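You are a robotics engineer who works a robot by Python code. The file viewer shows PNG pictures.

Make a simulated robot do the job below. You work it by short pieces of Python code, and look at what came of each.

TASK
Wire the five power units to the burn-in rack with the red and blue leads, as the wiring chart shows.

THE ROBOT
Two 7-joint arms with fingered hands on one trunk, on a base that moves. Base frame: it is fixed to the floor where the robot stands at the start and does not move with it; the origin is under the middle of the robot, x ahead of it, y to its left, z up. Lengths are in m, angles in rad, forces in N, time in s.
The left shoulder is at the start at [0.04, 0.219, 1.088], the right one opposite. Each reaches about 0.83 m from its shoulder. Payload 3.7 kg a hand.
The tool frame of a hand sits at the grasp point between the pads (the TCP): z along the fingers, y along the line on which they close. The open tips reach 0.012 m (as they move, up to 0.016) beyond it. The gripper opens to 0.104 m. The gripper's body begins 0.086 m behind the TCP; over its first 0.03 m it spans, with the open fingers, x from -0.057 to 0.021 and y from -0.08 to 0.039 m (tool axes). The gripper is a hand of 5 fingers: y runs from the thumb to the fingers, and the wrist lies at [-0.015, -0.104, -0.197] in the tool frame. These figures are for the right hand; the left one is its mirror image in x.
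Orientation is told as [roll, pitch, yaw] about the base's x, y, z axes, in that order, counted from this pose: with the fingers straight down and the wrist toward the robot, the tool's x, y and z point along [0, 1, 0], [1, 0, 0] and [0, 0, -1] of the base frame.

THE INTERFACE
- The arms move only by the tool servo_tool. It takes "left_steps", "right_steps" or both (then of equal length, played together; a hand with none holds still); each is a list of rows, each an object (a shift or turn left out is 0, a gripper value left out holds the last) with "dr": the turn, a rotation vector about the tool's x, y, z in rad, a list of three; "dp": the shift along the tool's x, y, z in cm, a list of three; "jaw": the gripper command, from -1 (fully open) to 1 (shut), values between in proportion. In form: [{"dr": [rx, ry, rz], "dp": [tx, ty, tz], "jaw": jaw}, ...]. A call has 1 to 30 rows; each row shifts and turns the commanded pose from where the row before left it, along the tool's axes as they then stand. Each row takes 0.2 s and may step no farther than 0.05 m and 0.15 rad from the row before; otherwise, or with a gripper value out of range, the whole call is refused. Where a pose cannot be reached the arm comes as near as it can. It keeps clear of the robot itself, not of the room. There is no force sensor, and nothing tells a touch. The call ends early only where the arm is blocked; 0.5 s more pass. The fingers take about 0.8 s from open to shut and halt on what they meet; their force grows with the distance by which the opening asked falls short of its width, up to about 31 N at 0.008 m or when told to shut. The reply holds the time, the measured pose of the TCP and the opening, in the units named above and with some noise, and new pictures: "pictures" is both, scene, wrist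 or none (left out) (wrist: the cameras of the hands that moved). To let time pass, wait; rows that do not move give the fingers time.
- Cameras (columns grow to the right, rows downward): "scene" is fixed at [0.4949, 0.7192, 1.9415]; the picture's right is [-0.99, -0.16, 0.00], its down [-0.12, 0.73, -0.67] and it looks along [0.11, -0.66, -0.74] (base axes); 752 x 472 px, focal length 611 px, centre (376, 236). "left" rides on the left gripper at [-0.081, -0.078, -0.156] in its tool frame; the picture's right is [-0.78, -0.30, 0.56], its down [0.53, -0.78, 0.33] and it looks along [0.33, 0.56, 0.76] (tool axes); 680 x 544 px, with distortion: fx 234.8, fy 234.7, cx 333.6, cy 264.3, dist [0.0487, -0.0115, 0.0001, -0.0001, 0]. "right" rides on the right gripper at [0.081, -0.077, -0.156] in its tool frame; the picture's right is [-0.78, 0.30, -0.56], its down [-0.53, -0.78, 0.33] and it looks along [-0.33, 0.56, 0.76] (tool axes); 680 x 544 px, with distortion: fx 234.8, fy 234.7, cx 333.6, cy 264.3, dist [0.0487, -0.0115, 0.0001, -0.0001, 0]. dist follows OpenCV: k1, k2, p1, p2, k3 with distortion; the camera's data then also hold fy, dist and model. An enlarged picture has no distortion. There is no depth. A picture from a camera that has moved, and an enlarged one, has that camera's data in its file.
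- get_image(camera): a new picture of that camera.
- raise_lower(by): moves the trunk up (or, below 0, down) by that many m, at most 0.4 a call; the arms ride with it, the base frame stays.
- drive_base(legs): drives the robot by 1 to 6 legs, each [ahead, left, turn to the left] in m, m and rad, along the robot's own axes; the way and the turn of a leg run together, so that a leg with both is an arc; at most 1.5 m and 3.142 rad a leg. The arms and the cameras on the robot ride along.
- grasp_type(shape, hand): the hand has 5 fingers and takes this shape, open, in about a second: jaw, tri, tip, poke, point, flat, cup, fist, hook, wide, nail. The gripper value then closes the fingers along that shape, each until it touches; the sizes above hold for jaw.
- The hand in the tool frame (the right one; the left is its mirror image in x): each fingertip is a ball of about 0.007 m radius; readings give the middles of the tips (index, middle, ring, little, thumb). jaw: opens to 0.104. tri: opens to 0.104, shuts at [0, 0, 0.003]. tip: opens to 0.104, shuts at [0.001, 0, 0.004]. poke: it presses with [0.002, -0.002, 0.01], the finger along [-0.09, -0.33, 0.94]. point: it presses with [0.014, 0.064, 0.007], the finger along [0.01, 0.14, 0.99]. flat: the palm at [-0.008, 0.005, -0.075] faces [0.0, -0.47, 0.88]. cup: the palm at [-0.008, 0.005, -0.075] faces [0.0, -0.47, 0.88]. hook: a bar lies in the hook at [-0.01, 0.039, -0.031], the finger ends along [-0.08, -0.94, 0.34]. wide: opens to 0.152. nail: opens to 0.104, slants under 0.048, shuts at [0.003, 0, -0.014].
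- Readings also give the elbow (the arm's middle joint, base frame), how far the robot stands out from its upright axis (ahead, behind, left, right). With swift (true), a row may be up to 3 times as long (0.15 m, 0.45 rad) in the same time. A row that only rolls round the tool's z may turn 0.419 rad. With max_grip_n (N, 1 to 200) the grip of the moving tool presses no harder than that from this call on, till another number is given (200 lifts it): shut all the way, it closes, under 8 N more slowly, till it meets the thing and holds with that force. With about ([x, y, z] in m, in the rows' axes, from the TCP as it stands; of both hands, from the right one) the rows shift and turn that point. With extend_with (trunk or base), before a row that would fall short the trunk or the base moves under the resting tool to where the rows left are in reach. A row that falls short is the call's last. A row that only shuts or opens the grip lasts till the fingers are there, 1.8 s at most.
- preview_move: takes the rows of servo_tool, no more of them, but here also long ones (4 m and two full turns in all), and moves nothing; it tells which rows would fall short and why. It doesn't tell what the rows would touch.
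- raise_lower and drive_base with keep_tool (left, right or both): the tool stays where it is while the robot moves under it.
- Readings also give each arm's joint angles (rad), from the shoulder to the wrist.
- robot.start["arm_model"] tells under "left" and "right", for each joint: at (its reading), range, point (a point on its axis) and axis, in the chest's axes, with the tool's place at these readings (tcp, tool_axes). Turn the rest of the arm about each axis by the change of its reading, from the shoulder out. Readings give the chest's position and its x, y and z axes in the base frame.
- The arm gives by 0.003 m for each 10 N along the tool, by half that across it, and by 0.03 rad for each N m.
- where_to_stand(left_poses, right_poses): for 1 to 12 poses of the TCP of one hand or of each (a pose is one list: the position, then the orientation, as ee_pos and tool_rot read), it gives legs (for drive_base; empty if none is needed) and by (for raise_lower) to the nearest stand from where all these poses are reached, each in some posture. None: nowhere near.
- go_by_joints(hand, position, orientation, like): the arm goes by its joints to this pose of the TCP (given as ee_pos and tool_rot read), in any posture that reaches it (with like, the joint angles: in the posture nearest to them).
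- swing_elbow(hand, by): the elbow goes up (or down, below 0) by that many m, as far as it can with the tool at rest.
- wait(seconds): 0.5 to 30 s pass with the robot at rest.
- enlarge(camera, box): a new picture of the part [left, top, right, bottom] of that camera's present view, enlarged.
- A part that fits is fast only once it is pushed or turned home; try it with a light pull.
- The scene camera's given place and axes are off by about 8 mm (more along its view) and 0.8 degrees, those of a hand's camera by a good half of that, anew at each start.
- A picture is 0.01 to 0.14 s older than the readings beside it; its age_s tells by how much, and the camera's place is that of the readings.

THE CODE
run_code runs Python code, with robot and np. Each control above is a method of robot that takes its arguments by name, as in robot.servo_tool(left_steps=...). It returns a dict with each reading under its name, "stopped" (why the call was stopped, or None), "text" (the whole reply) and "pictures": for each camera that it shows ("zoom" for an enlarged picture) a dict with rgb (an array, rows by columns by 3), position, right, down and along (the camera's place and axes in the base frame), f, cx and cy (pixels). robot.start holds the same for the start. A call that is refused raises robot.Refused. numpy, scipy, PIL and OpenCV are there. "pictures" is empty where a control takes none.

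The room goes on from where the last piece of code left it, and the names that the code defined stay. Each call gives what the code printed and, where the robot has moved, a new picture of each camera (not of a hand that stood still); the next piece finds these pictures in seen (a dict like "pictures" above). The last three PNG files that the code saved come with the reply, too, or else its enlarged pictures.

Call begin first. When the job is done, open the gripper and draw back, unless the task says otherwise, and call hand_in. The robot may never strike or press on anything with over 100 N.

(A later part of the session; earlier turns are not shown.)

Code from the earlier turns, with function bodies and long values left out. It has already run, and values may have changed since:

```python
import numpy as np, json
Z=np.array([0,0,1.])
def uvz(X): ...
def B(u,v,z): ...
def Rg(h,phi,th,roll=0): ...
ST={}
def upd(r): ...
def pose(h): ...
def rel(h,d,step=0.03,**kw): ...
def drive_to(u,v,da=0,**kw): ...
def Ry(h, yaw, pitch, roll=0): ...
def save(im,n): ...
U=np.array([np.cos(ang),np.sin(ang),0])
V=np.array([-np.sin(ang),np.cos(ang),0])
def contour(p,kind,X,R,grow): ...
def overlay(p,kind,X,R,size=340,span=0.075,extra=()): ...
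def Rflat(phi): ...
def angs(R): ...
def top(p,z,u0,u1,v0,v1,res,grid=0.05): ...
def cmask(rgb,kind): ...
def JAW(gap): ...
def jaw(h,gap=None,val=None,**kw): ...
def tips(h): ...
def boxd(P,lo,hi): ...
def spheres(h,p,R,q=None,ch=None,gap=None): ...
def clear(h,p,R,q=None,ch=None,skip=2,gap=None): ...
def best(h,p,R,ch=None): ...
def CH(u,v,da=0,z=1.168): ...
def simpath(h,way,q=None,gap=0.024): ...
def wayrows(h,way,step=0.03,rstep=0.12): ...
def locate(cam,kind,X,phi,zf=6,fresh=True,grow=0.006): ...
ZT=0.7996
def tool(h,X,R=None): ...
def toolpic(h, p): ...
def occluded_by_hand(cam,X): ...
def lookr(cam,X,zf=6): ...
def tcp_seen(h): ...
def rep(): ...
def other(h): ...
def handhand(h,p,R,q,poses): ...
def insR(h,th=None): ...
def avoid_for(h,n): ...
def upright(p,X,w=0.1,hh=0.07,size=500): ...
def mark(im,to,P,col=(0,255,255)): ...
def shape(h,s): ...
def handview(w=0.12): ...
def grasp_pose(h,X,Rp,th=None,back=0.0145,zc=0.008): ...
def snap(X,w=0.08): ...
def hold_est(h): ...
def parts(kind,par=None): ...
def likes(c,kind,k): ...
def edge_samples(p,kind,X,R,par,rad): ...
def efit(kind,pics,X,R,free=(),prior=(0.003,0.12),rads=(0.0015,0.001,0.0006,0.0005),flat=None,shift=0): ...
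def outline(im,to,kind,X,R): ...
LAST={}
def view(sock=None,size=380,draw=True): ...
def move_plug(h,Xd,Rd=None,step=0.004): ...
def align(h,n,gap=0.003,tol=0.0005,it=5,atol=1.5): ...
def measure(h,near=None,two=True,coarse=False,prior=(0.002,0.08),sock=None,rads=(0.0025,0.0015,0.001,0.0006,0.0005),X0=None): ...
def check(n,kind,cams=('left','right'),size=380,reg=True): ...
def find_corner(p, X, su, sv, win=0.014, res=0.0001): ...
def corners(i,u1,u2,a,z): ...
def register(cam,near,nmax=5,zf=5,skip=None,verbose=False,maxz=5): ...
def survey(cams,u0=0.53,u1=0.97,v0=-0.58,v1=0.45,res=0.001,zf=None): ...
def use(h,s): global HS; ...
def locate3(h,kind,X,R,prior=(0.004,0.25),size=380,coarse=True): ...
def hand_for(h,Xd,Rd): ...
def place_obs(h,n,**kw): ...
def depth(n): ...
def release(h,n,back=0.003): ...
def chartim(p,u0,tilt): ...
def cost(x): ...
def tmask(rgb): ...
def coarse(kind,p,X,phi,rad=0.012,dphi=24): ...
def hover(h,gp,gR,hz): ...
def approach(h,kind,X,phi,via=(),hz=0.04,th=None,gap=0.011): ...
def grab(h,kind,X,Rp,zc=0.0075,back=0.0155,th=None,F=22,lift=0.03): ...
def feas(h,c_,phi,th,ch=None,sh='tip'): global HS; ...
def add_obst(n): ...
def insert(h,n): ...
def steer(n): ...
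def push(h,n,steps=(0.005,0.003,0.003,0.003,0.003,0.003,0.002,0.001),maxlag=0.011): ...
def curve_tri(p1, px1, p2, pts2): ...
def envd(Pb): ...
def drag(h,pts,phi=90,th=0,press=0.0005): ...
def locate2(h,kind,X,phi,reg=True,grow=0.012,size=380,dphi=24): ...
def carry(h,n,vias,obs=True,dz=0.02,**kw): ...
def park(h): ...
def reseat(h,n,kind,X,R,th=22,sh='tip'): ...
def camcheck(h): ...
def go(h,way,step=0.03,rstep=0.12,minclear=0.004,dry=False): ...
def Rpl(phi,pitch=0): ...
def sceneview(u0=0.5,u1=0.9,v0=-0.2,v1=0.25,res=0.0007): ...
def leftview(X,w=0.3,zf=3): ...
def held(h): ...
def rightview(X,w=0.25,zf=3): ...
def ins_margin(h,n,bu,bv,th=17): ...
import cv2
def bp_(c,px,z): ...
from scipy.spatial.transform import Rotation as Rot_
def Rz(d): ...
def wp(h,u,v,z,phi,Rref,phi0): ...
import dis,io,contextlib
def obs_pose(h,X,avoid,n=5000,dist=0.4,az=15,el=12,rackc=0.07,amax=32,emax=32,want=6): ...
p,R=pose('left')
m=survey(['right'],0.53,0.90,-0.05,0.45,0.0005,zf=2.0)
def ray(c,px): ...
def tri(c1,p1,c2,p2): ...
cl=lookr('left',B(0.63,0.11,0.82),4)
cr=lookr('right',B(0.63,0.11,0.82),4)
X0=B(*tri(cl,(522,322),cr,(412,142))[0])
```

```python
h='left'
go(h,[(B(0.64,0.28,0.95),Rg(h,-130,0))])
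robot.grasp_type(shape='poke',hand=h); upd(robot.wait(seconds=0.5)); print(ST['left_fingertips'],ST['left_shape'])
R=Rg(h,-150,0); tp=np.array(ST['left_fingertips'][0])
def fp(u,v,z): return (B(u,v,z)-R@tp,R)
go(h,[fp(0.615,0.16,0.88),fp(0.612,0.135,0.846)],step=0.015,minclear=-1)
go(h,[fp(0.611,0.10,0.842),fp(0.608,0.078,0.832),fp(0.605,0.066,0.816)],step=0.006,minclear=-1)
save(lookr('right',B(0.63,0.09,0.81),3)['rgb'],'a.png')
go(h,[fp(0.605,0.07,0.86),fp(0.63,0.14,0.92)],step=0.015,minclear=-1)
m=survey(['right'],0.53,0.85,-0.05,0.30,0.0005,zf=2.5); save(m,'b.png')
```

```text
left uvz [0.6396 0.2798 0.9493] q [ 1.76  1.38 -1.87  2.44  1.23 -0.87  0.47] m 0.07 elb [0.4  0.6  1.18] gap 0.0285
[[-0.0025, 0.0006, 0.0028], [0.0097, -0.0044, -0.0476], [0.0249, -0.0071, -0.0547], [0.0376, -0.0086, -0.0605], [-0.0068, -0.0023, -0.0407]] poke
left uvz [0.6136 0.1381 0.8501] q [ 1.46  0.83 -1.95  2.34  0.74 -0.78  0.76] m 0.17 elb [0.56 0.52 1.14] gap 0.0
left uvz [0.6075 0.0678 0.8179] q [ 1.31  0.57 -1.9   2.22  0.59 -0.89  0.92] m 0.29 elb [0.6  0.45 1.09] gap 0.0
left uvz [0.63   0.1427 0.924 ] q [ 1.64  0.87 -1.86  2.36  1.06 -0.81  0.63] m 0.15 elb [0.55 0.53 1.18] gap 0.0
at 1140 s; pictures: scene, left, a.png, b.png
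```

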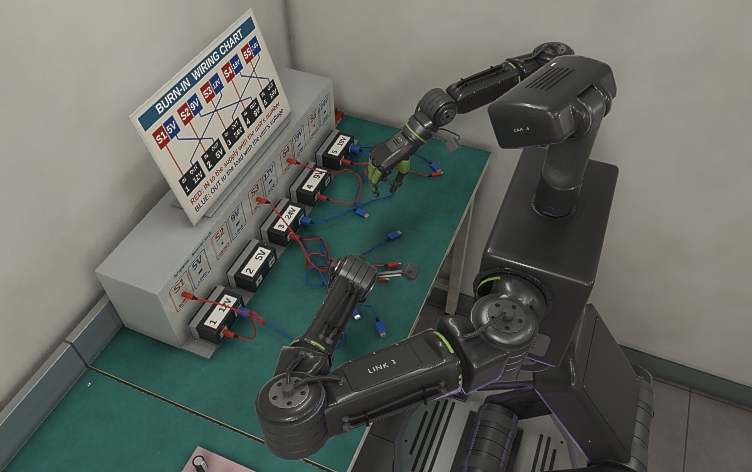

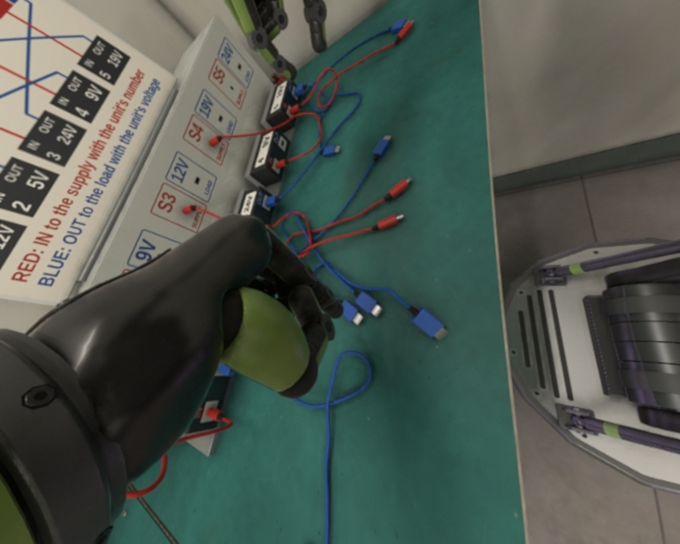

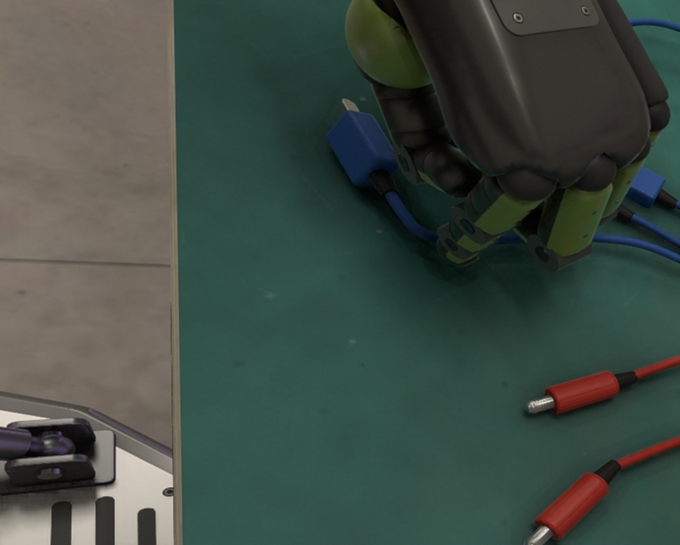

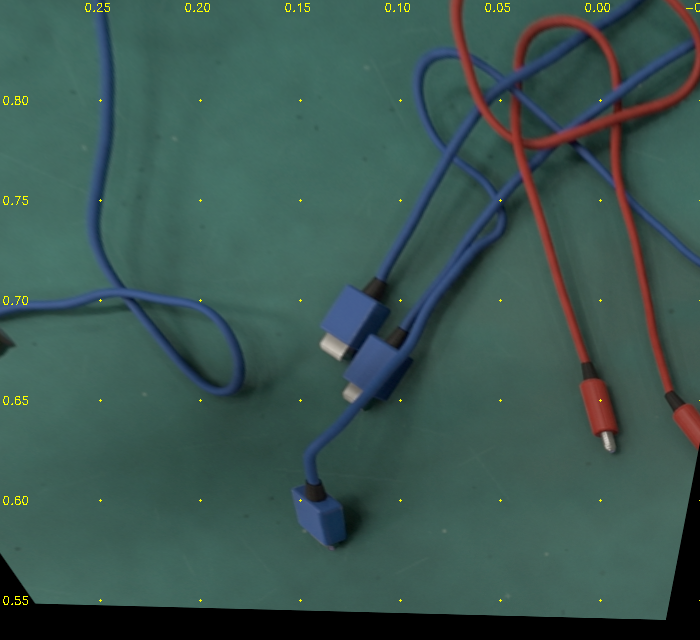

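```python
drag('left',[(0.657,0.140),(0.690,0.147),(0.725,0.155),(0.745,0.150)],phi=-140)
go('left',[(B(0.66,0.30,0.96),Rg('left',-130,0))])
use('left','tip'); jaw('left',0.030)
m=survey(['right'],0.53,0.88,-0.05,0.30,0.0005,zf=2.5); save(m,'b.png')
```

```text
left uvz [0.6618 0.1403 0.8236] q [ 1.35  0.78 -1.89  2.18  0.66 -0.79  0.86] m 0.34 elb [0.56 0.51 1.11] gap 0.0
Traceback (most recent call last):
  File "code167", line 1, in <module>
    drag('left',[(0.657,0.140),(0.690,0.147),(0.725,0.155),(0.745,0.150)],phi=-140)
    ~~~~^^^^^^^^^^^^^^^^^^^^^^^^^^^^^^^^^^^^^^^^^^^^^^^^^^^^^^^^^^^^^^^^^^^^^^^^^^^
  File "code76", line 11, in drag
    register(h,B(*pts[0],ZT),nmax=4,maxz=3); ps,Rs=tcp_seen(h); print(tips(h)[0])
    ~~~~~~~~^^^^^^^^^^^^^^^^^^^^^^^^^^^^^^^
  File "code48", line 19, in register
    R=camR(p); D=[R.T@ray(z,*uv)[1] for n,z,uv in obs]
                      ~~~^^^^^^^
TypeError: ray() takes 2 positional arguments but 3 were given
at 1142 s; pictures: scene, left, 2979_zoom.png, 2980_zoom.png, 2981_zoom.png
```

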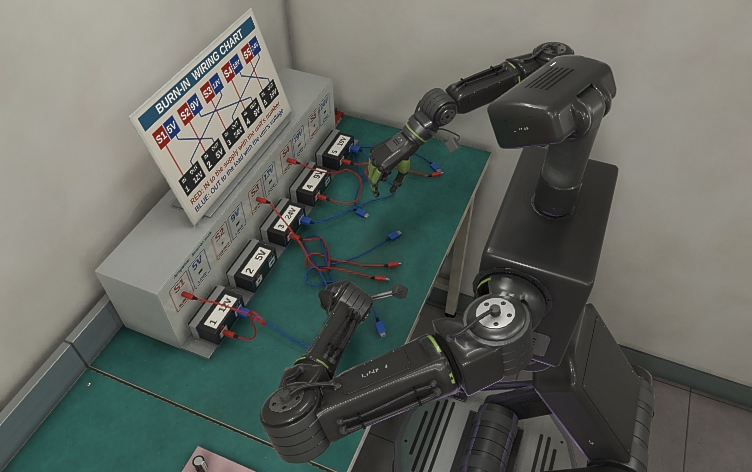

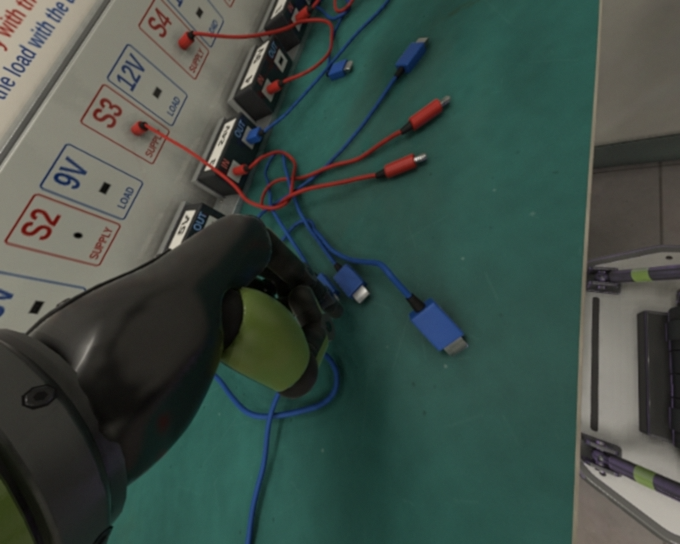

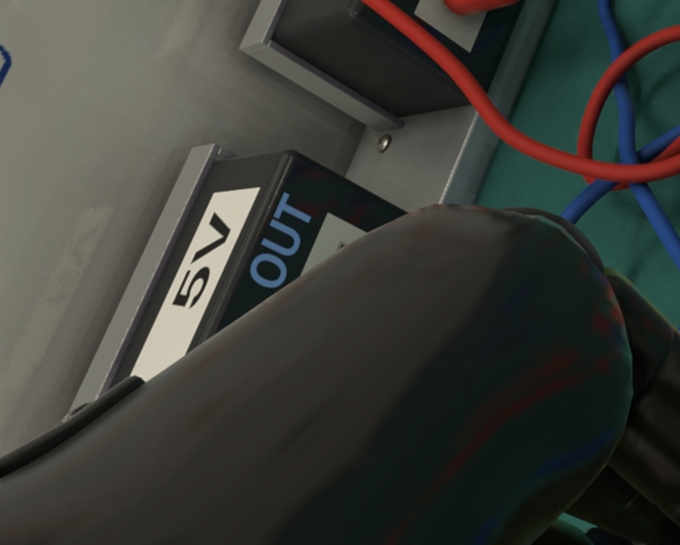

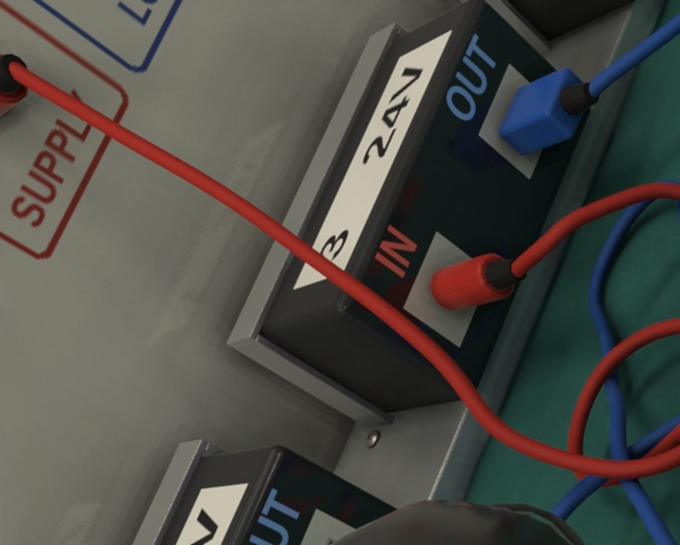

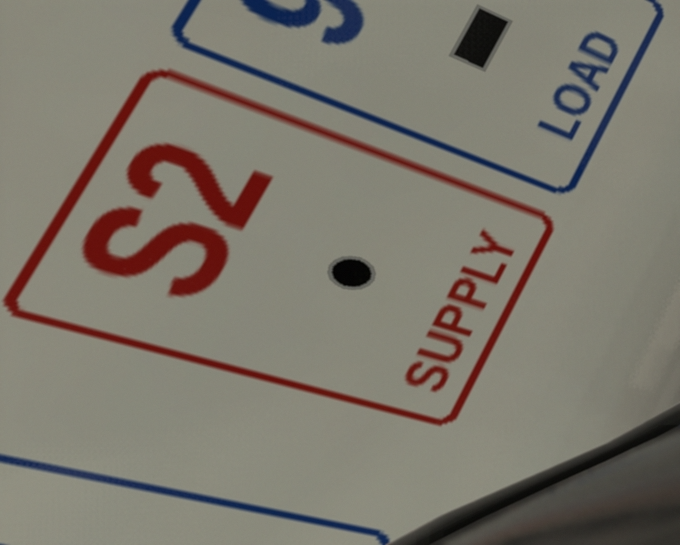

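```python
_ray2=ray
def ray(c,u,v=None): return _ray2(c,u if v is None else (u,v))
import types
def allnames(co):
    s_=set()
    for ins in dis.get_instructions(co):
        if ins.opname=='LOAD_GLOBAL': s_.add(ins.argval)
    for k in co.co_consts:
        if hasattr(k,'co_names'): s_|=allnames(k)
    return s_
mine={'ray','tri','bp_','bp','wp','fp','Rz','held','c','h','R','p','m','s','L','out','cur','tp','X','way','w','res','off','pit','cl','cr','okk','re','io','X0','R0','X1','R1','Xg','gp','gR','hv','a','r','im','ims','c2','c_','ps','Rs','pr','Rr','pp','RR','g0','t0','ph','n','px','k','op','l','f','ok','Xp','Rp','i','Counter','ins_margin','rightview','dis','time','cv2'}
for nme,fn in list(globals().items()):
    if isinstance(fn,types.FunctionType) and fn.__code__.co_filename.startswith('code'):
        hit=allnames(fn.__code__)&mine
        if hit: print(nme,fn.__code__.co_filename,hit)
```

```text
tri code164 {'ray'}
onz code4 {'ray'}
ortho code5 {'cv2'}
rect code13 {'cv2'}
find_sock code14 {'cv2'}
ba code15 {'ray'}
ba2 code16 {'ray', 'c'}
cmask code20 {'cv2'}
contour code17 {'cv2'}
overlay code17 {'cv2'}
top code18 {'cv2'}
occluded_by_hand code29 {'cv2'}
register code48 {'ray'}
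obs_pose code160 {'Counter'}
cost code56 {'cv2', 'p'}
mark code32 {'cv2'}
outline code40 {'cv2'}
edge_samples code40 {'cv2'}
find_corner code46 {'cv2'}
tmask code60 {'cv2'}
coarse code60 {'cv2'}
curve_tri code73 {'tri'}
ins_margin code137 {'bp'}
bp_ code139 {'cv2'}
wp code144 {'Rz'}
fp code166 {'tp', 'R'}
_ray2 code164 {'cv2'}
allnames code168 {'dis'}
at 1142 s; pictures: none, as the robot has not moved
```

```python
drag('left',[(0.657,0.140),(0.690,0.147),(0.725,0.155),(0.745,0.150)],phi=-140)
go('left',[(B(0.66,0.30,0.96),Rg('left',-130,0))])
use('left','tip'); jaw('left',0.030)
m=survey(['right'],0.53,0.88,-0.05,0.30,0.0005,zf=2.5); save(m,'b.png')
```

```text
left uvz [0.6595 0.1391 0.8233] q [ 1.34  0.79 -1.88  2.19  0.64 -0.8   0.87] m 0.32 elb [0.56 0.51 1.11] gap 0.0
[-0.0025  0.0006  0.0028]
[ 0.0022 -0.0014  0.0012]
left uvz [0.6596 0.301  0.9602] q [ 1.87  1.39 -1.95  2.35  1.35 -0.85  0.33] m 0.16 elb [0.4  0.6  1.19] gap 0.0
at 1154 s; pictures: scene, left, b.png
```

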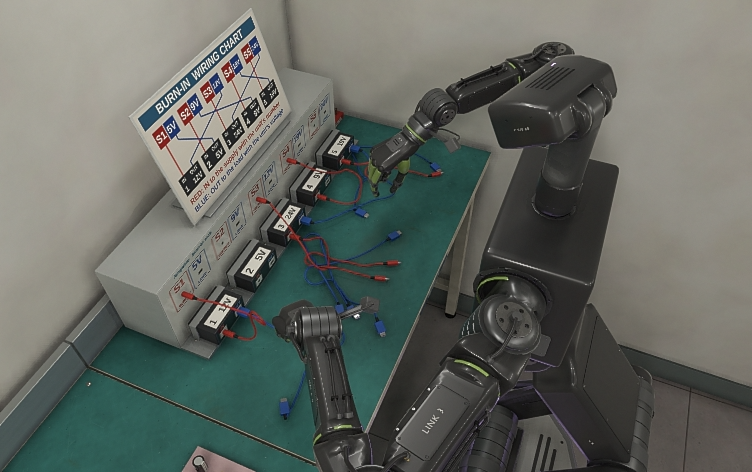

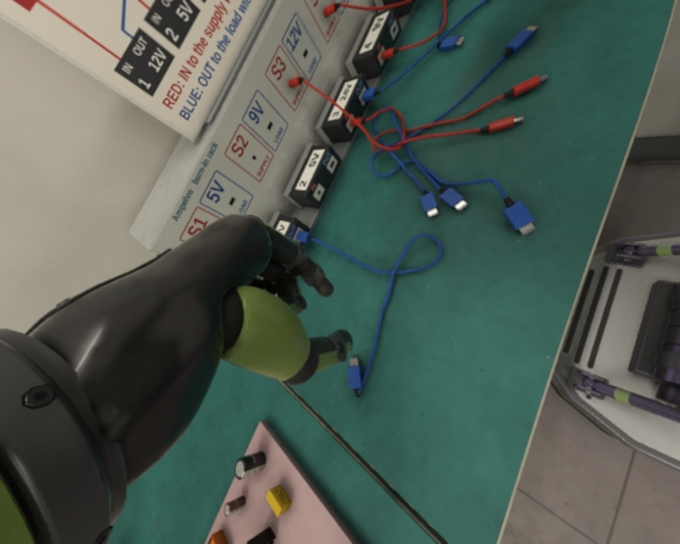

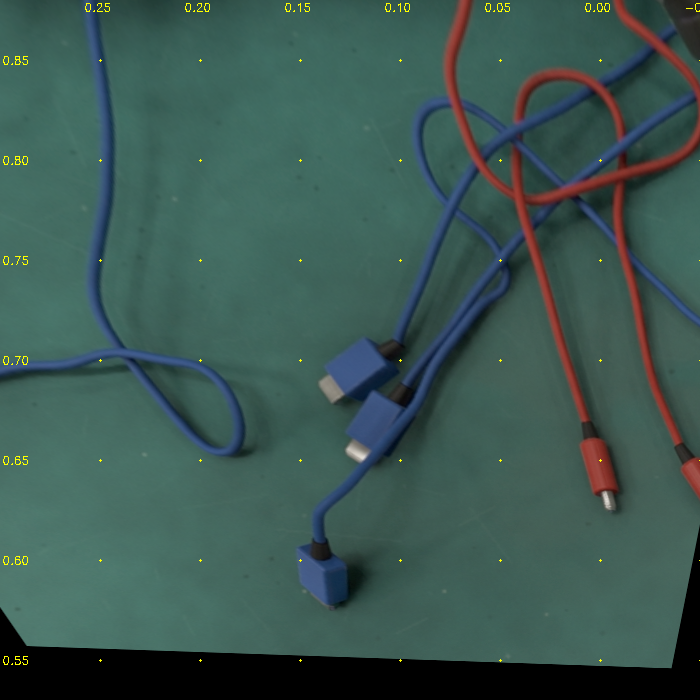

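```python
X0=B(0.5763,0.1359,0.8054)
ax_=B(0.5721,0.1395,0.7998)-B(0.5976,0.1199,0.8304); ax_/=np.linalg.norm(ax_)
print(np.degrees(np.arctan2(ax_@V,ax_@U)),np.degrees(np.arcsin(ax_[2])))
best_=None
R0=Rpl(143,-44)@Rot_.from_euler('x',90,degrees=True).as_matrix()
res=locate3('left','b',X0,R0,prior=(0.004,0.3))
X1,R1=LAST['X'],LAST['R']
print((np.array([U,V,Z])@R1).round(2))
for nm,pt in (('rear top',[-0.024,0.009,0]),('rear bot',[-0.024,-0.009,0]),('tip',[0.009,0,0])): print(nm,uvz(X1+R1@np.array(pt)).round(4))
```

```text
142.4531314884303 -43.574117886174584
located [0.5782 0.1355 0.8082] [138.7 -37.5 101.9] [[50, 13, 2], [52, 2, 5]]
[[-0.6  -0.31  0.74]
 [ 0.52  0.55  0.65]
 [-0.61  0.78 -0.16]]
rear top [0.5897 0.1279 0.8298]
rear bot [0.5953 0.118  0.8158]
tip [0.5729 0.1402 0.8027]
at 1154 s; pictures: 3003_zoom.png, 3004_zoom.png, 3005_zoom.png
```

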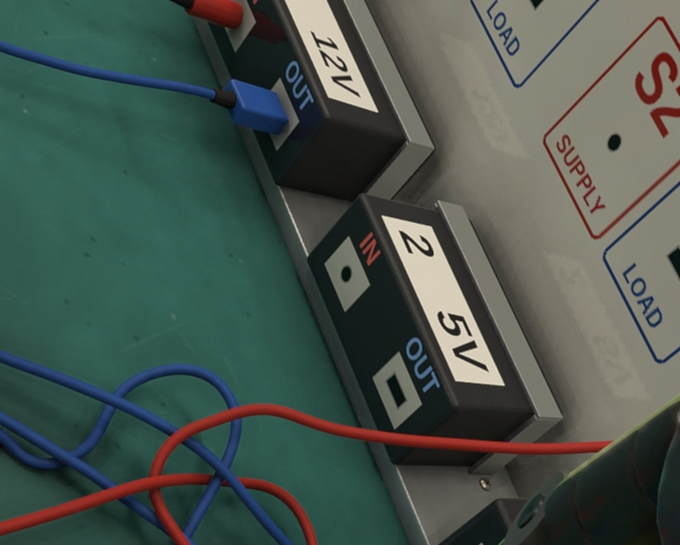

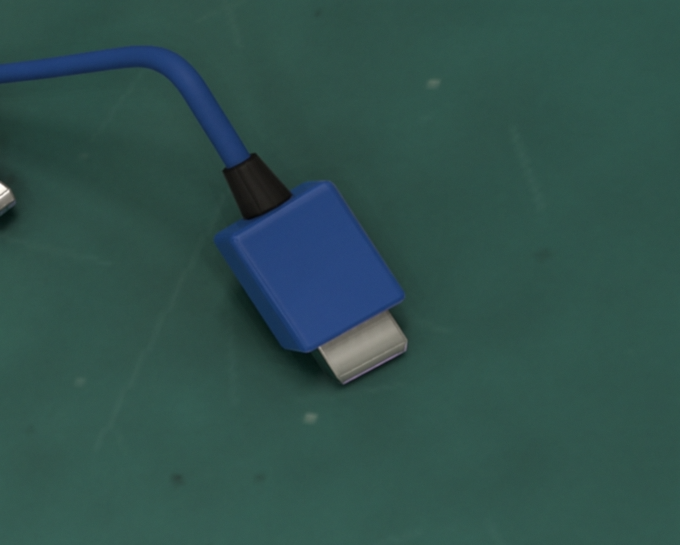

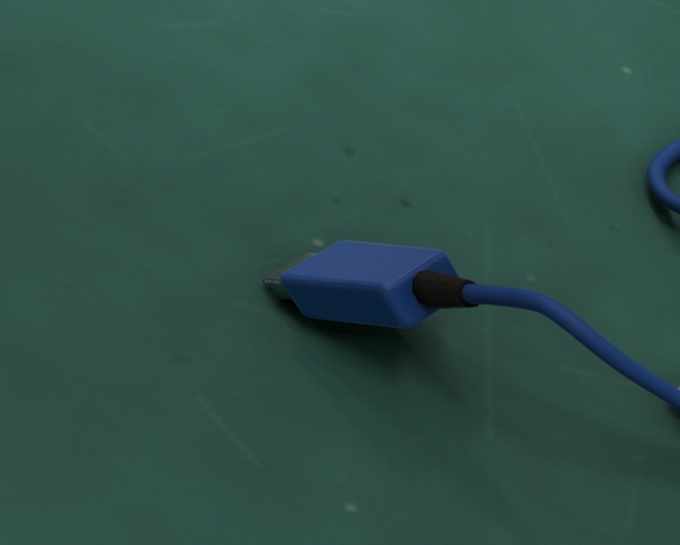

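```python
cands=[]
for ro in (-50,-25,0,25,50):
    R0=Rpl(143,-44)@Rot_.from_euler('x',ro,degrees=True).as_matrix()
    res=locate3('left','b',X0,R0,prior=(0.004,0.3)); cands.append((LAST['X'].copy(),LAST['R'].copy()))
save(np.zeros((4,4,3),np.uint8),'z.png')
```

```text
located [0.5802 0.1368 0.8066] [139.4 -37.2 -37.5] [[58, 18, 8], [43, 1, 1]]
located [0.5815 0.1365 0.8054] [139.1 -37.7   0.1] [[138, 44, 40], [133, 2, 16]]
located [0.5815 0.1365 0.8054] [139.1 -37.7   0.1] [[138, 44, 40], [133, 3, 15]]
located [0.5822 0.134  0.8019] [148.8 -54.9  40.6] [[98, 20, 0], [38, 0, 0]]
located [0.5822 0.134  0.8019] [148.8 -54.9  40.6] [[98, 21, 0], [40, 0, 0]]
at 1154 s; pictures: none, as the robot has not moved
```

```python
m=survey(['right'],0.64,0.80,0.02,0.18,0.00025,zf=4); save(m,'a.png')
save(leftview(B(0.71,0.09,0.81),0.14,5),'b.png')
```

```text
at 1154 s; pictures: a.png, b.png
```

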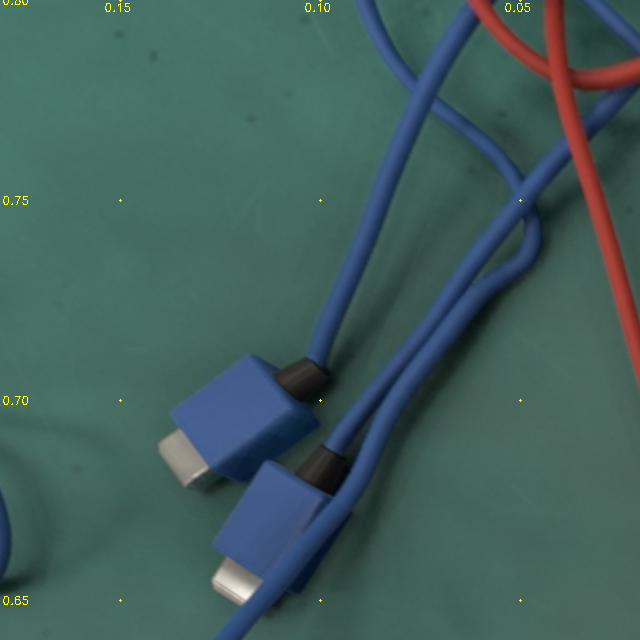

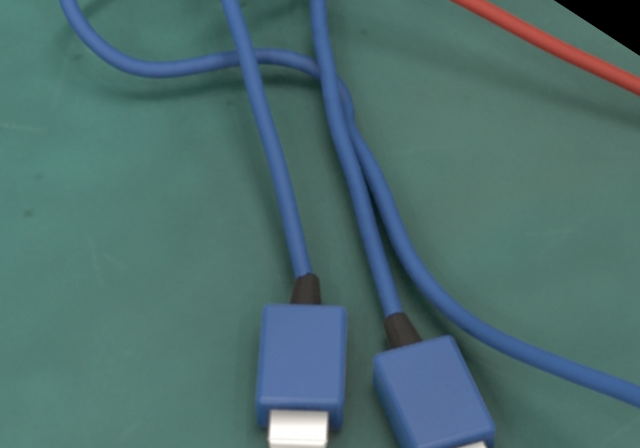

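```python
drag('left',[(0.718,0.080),(0.735,0.112),(0.755,0.135),(0.775,0.145)],phi=-140)
go('left',[(B(0.66,0.32,0.97),Rg('left',-130,0))])
m=survey(['right'],0.53,0.88,-0.05,0.30,0.0005,zf=2.5); save(m,'b.png')
```

```text
left uvz [0.7229 0.0791 0.8241] q [ 1.44  0.53 -1.92  1.91  0.8  -0.71  0.87] m 0.61 elb [0.61 0.44 1.13] gap 0.0003
[-0.0019  0.0006  0.0024]
[0.0002 0.0007 0.002 ]
left uvz [0.6621 0.3205 0.9705] q [ 1.95  1.46 -1.98  2.32  1.46 -0.87  0.19] m 0.19 elb [0.38 0.61 1.18] gap 0.0003
at 1167 s; pictures: scene, left, b.png
```

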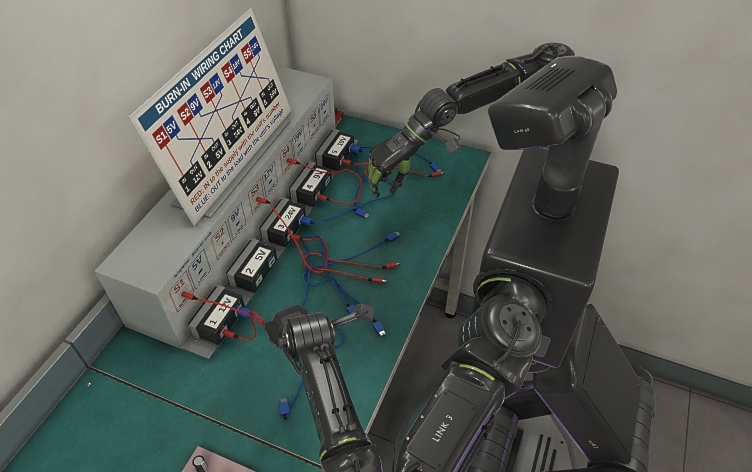

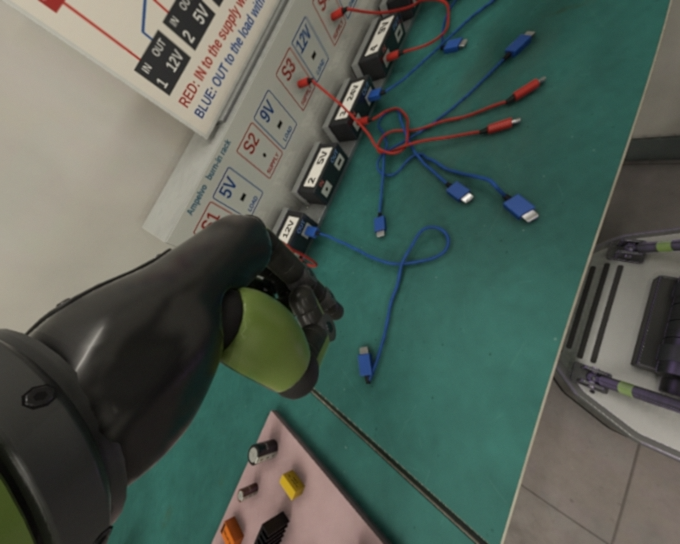

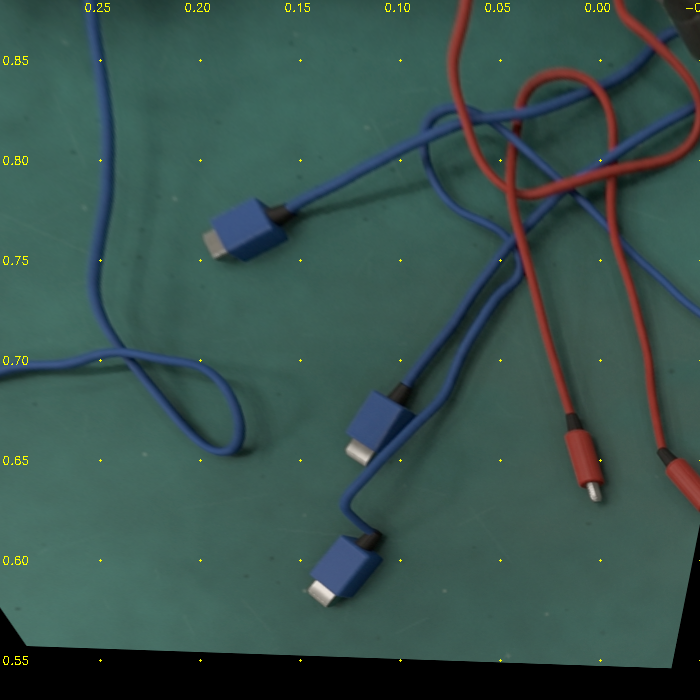

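```python
go('left',[(B(0.66,0.30,1.0),Ry('left',-55,20))])
go('right',[(B(0.68,-0.16,1.0),Ry('right',50,10))])
use('right','nail'); jaw('right',0.029)
use('left','nail'); jaw('left',0.024)
drive_to(0.28,0.265)
Xg=B(0.758,0.185,ZT+0.005)
gp,gR=grasp_pose('right',Xg,Rflat(110),17); hv=hover('right',gp,gR,0.035)
go('right',[(B(0.70,0.13,0.94),Rg('right',105,17)),(hv+Z*0.02,gR),(hv,gR)])
Xp,Rp,a=locate2('right','b',Xg,110); save(a,'a.png')
```

```text
left uvz [0.659  0.3003 1.0003] q [ 1.92  1.61 -1.97  2.29  1.95 -0.61 -0.51] m 0.23 elb [0.33 0.61 1.16] gap 0.0003
right uvz [ 0.6809 -0.1603  1.    ] q [ 1.52  1.51 -1.48  2.25  1.72 -0.79 -0.17] m 0.26 elb [ 0.38 -0.46  1.17] gap 0.0278
base (array([0.2816, 0.2628]), np.float64(0.013385792929299506))
right uvz [0.7457 0.1724 0.8266] q [ 1.2   0.85 -1.64  1.92  0.81 -0.71  1.1 ] m 0.59 elb [ 0.53 -0.18  1.08] gap 0.0293
located [0.755  0.186  0.8046] 117.0 [[129, 15, 19]] 0.87 dz -0.5 [117.1   0.3  -0.9]
at 1181 s; pictures: scene, right, left, a.png
```

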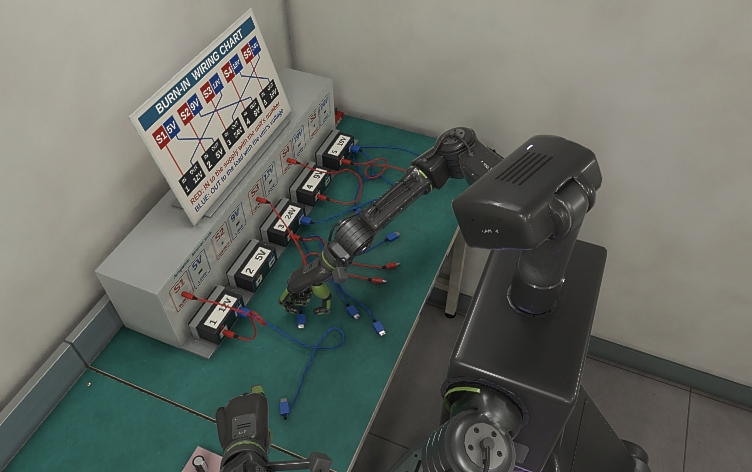

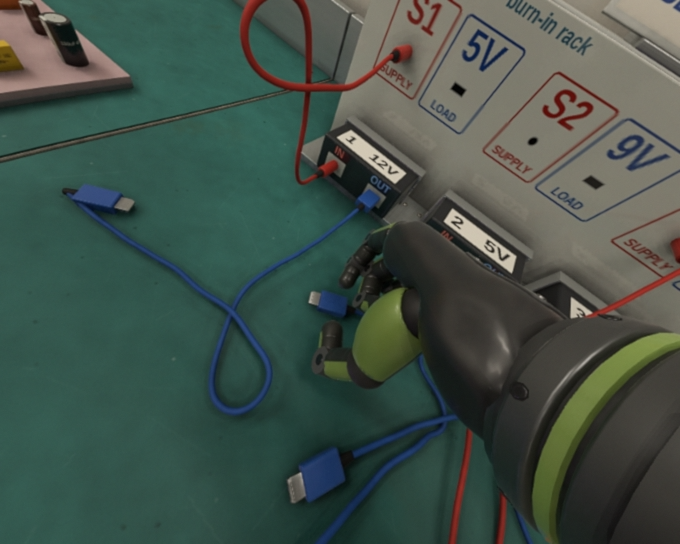

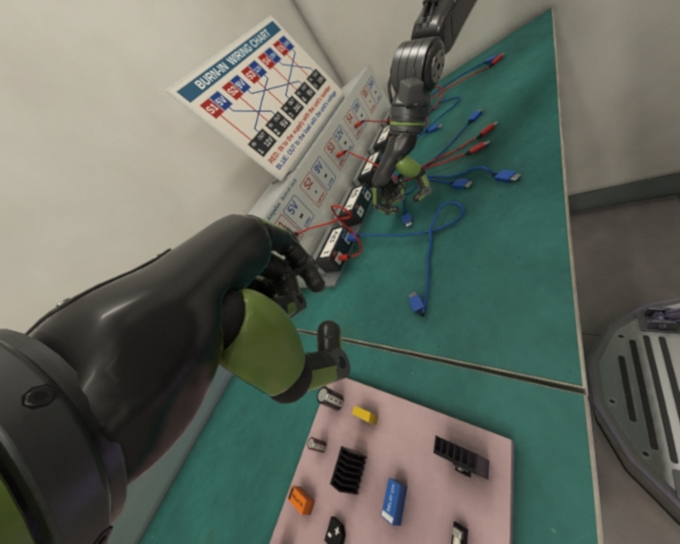

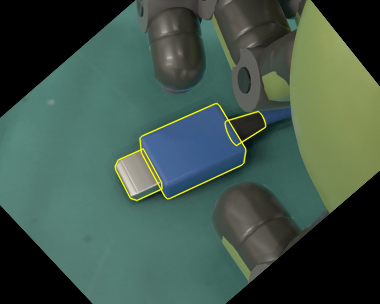

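```python
a=grab('right','b',Xp,Rp,zc=0.0068,back=0.016,F=22); save(a,'c.png')
assert 0.009<ST['right_finger_gap']<0.0135
go('right',[hand_for('right',B(0.765,0.17,0.862),Rpl(75,0)),hand_for('right',B(0.79,0.13,0.865),Rpl(25,0)),hand_for('right',B(0.82,0.10,0.86),Rpl(0,0))],step=0.015)
save(leftview(B(0.80,0.08,0.84),0.22,4),'b.png')
```

```text
located [0.7551 0.1858 0.8046] 117.0 [[104, 34, 30]] 0.86 dz -0.6 [117.   -0.1   0.1]
grab z 0.7954 want 0.7914 gap 0.0147 0.0128
plug [0.7546 0.1862 0.8318] [112.8  -2.2   6.7] [[76, 38, 46]] tool [17.5  0.3 -5.4] gap 0.0128
right uvz [0.8041 0.099  0.8499] q [ 1.25  0.37 -1.63  1.6   0.68 -2.02  2.77] m -0.01 elb [ 0.61 -0.05  1.07] gap 0.0121
at 1192 s; pictures: scene, right, c.png, b.png
```

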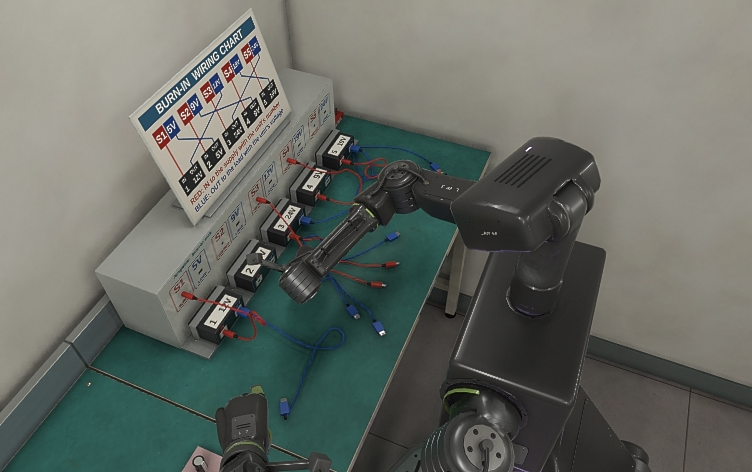

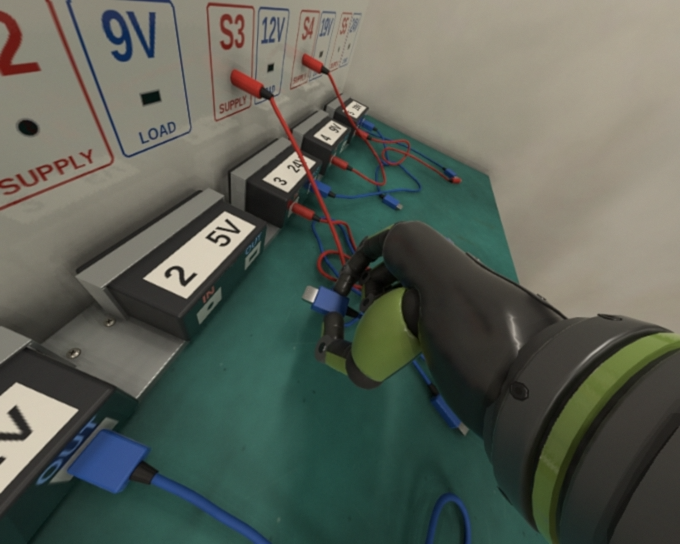

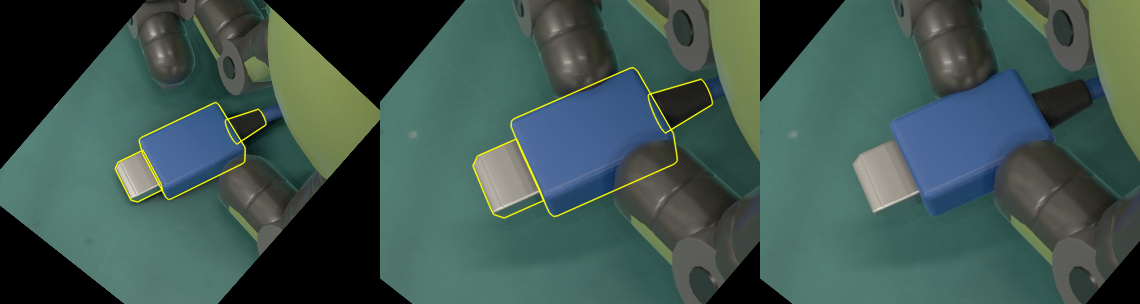

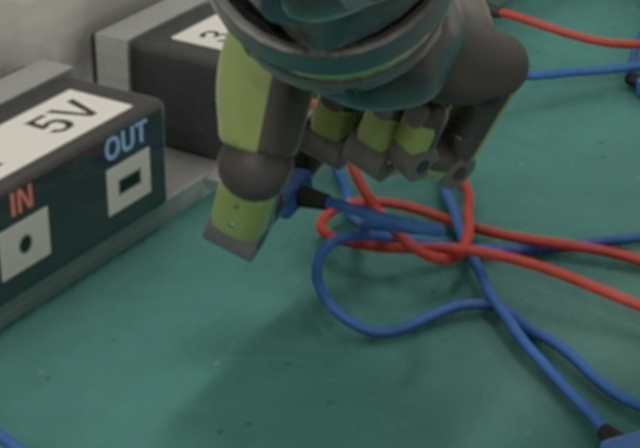

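```python
carry('right','O2',[(0.835,0.085,0.855,0)],dz=0.02,el=17,az=15)
```

```text
right uvz [0.8203 0.0823 0.8433] q [ 1.25  0.4  -1.63  1.55  0.66 -1.95  2.71] m 0.06 elb [ 0.61 -0.06  1.07] gap 0.012
527 12 {'env': 1426, 'hand': 61, 'obst': 15, 'margin': 26}
observer [0.7483 0.4487 0.9574] az 20 1.86
left uvz [0.8676 0.3137 0.938 ] q [ 1.06  0.63 -1.17  1.29  2.46 -0.76 -1.92] m 0.40 elb [0.55 0.65 1.04] gap 0.0234
right uvz [0.8406 0.0662 0.8191] q [ 1.23  0.4  -1.65  1.45  0.64 -1.85  2.68] m 0.15 elb [ 0.61 -0.06  1.07] gap 0.012
tip-sock [-24.6   1.1  -0.5] [ 3.5 -0.6 -5.8] [[82, 36, 45], [51, 16, 15]] tool [18.  -1.3 -5.1] gap 0.012
at 1197 s; pictures: scene, right, left, a.png
```

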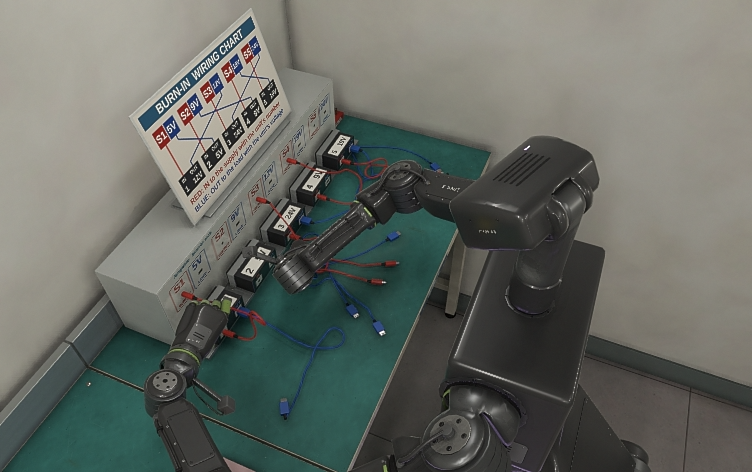

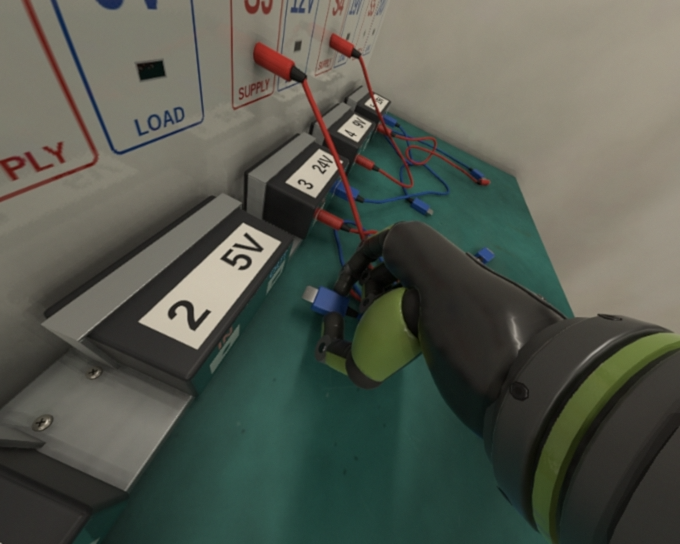

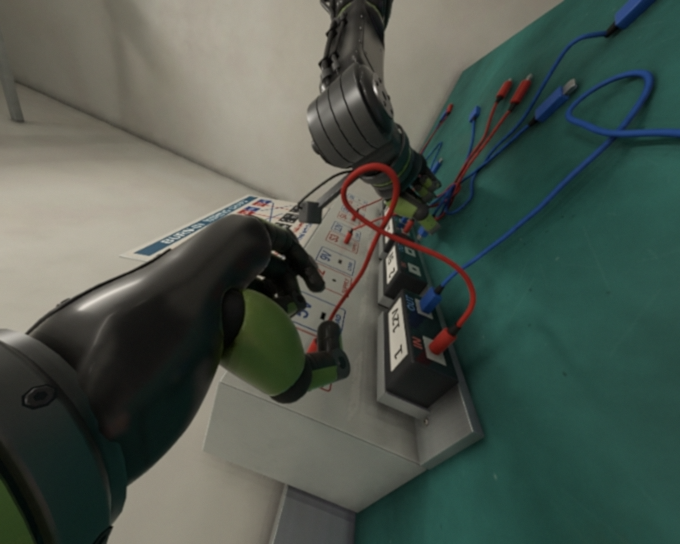

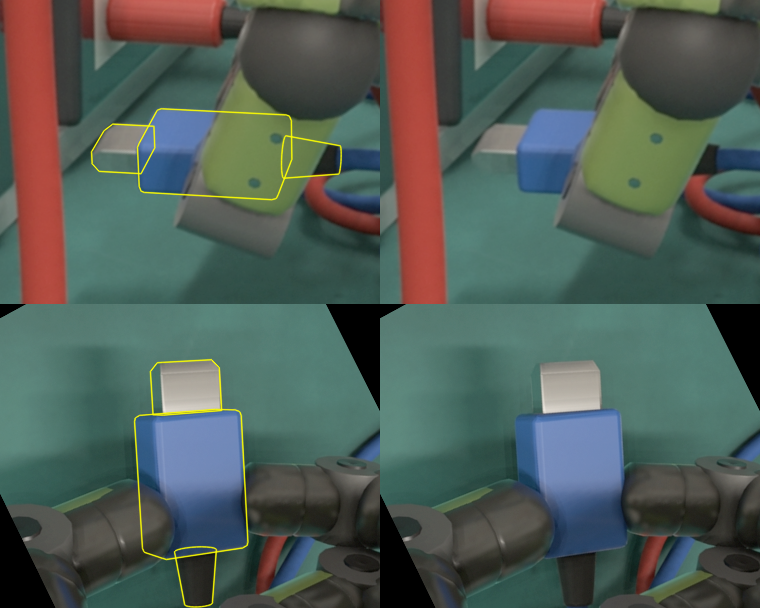

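```python
rel('left',[-0.03,0.03,0.0])
measure('right',sock='O2',prior=(0.002,0.08))
save(view(),'c.png')
ok=insert('right','O2'); print(ok)
```

```text
tip-sock [-24.9   0.9  -0.7] [ 4.  -0.4 -6. ] [[81, 36, 45], [36, 19, 29]] tool [17.8 -1.2 -4.9] gap 0.012
tip-sock [-9.8  0.3  0.5] [-0.1 -0.5  0.2] [[82, 32, 43], [23, 19, 26]] tool [18.  -1.3 -4.9] gap 0.012
tip-sock [-2.6 -0.4 -0.1] [-0.1 -0.4  0.9] [[79, 37, 45], [33, 7, 35]] tool [18.  -1.4 -5.2] gap 0.012
tip-sock [1.5 0.  0.1] [ 0.1  0.  -0.2] [[79, 11, 45], [35, 4, 35]] tool [17.7 -1.3 -5.6] gap 0.012
tip-sock [2.9 0.1 0.2] [ 0.1 -0.   0.9] [[76, 6, 43], [31, 2, 34]] tool [17.2 -1.4 -5.9] gap 0.0113
tip-sock [3.9 0.2 0.3] [1.4 0.6 0.8] [[76, 4, 38], [32, 4, 34]] tool [16.8 -1.6 -6.3] gap 0.0108
tip-sock [5.1 0.4 0.5] [ 1.8 -0.7  0.7] [[76, 0, 34], [30, 1, 34]] tool [16.2 -1.7 -6.4] gap 0.0108
tip-sock [9.1 0.7 0.7] [1.4 1.1 1.1] [[64, 1, 34], [32, 0, 36]] tool [16.3 -1.5 -6.9] gap 0.0108
tip-sock [9.4 0.6 0.6] [1.2 1.6 0.9] [[60, 0, 34], [32, 0, 36]] tool [16.2 -1.4 -7.1] gap 0.0109
home; lag 5.4
inserted True
check O2 front-face [-0.1  0.3  0.1] [-0.1  0.3  1.1] [[115, 0, 31], [134, 0, 48]]
True
at 1210 s; pictures: scene, right, left, c.png, a.png, b.png
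```

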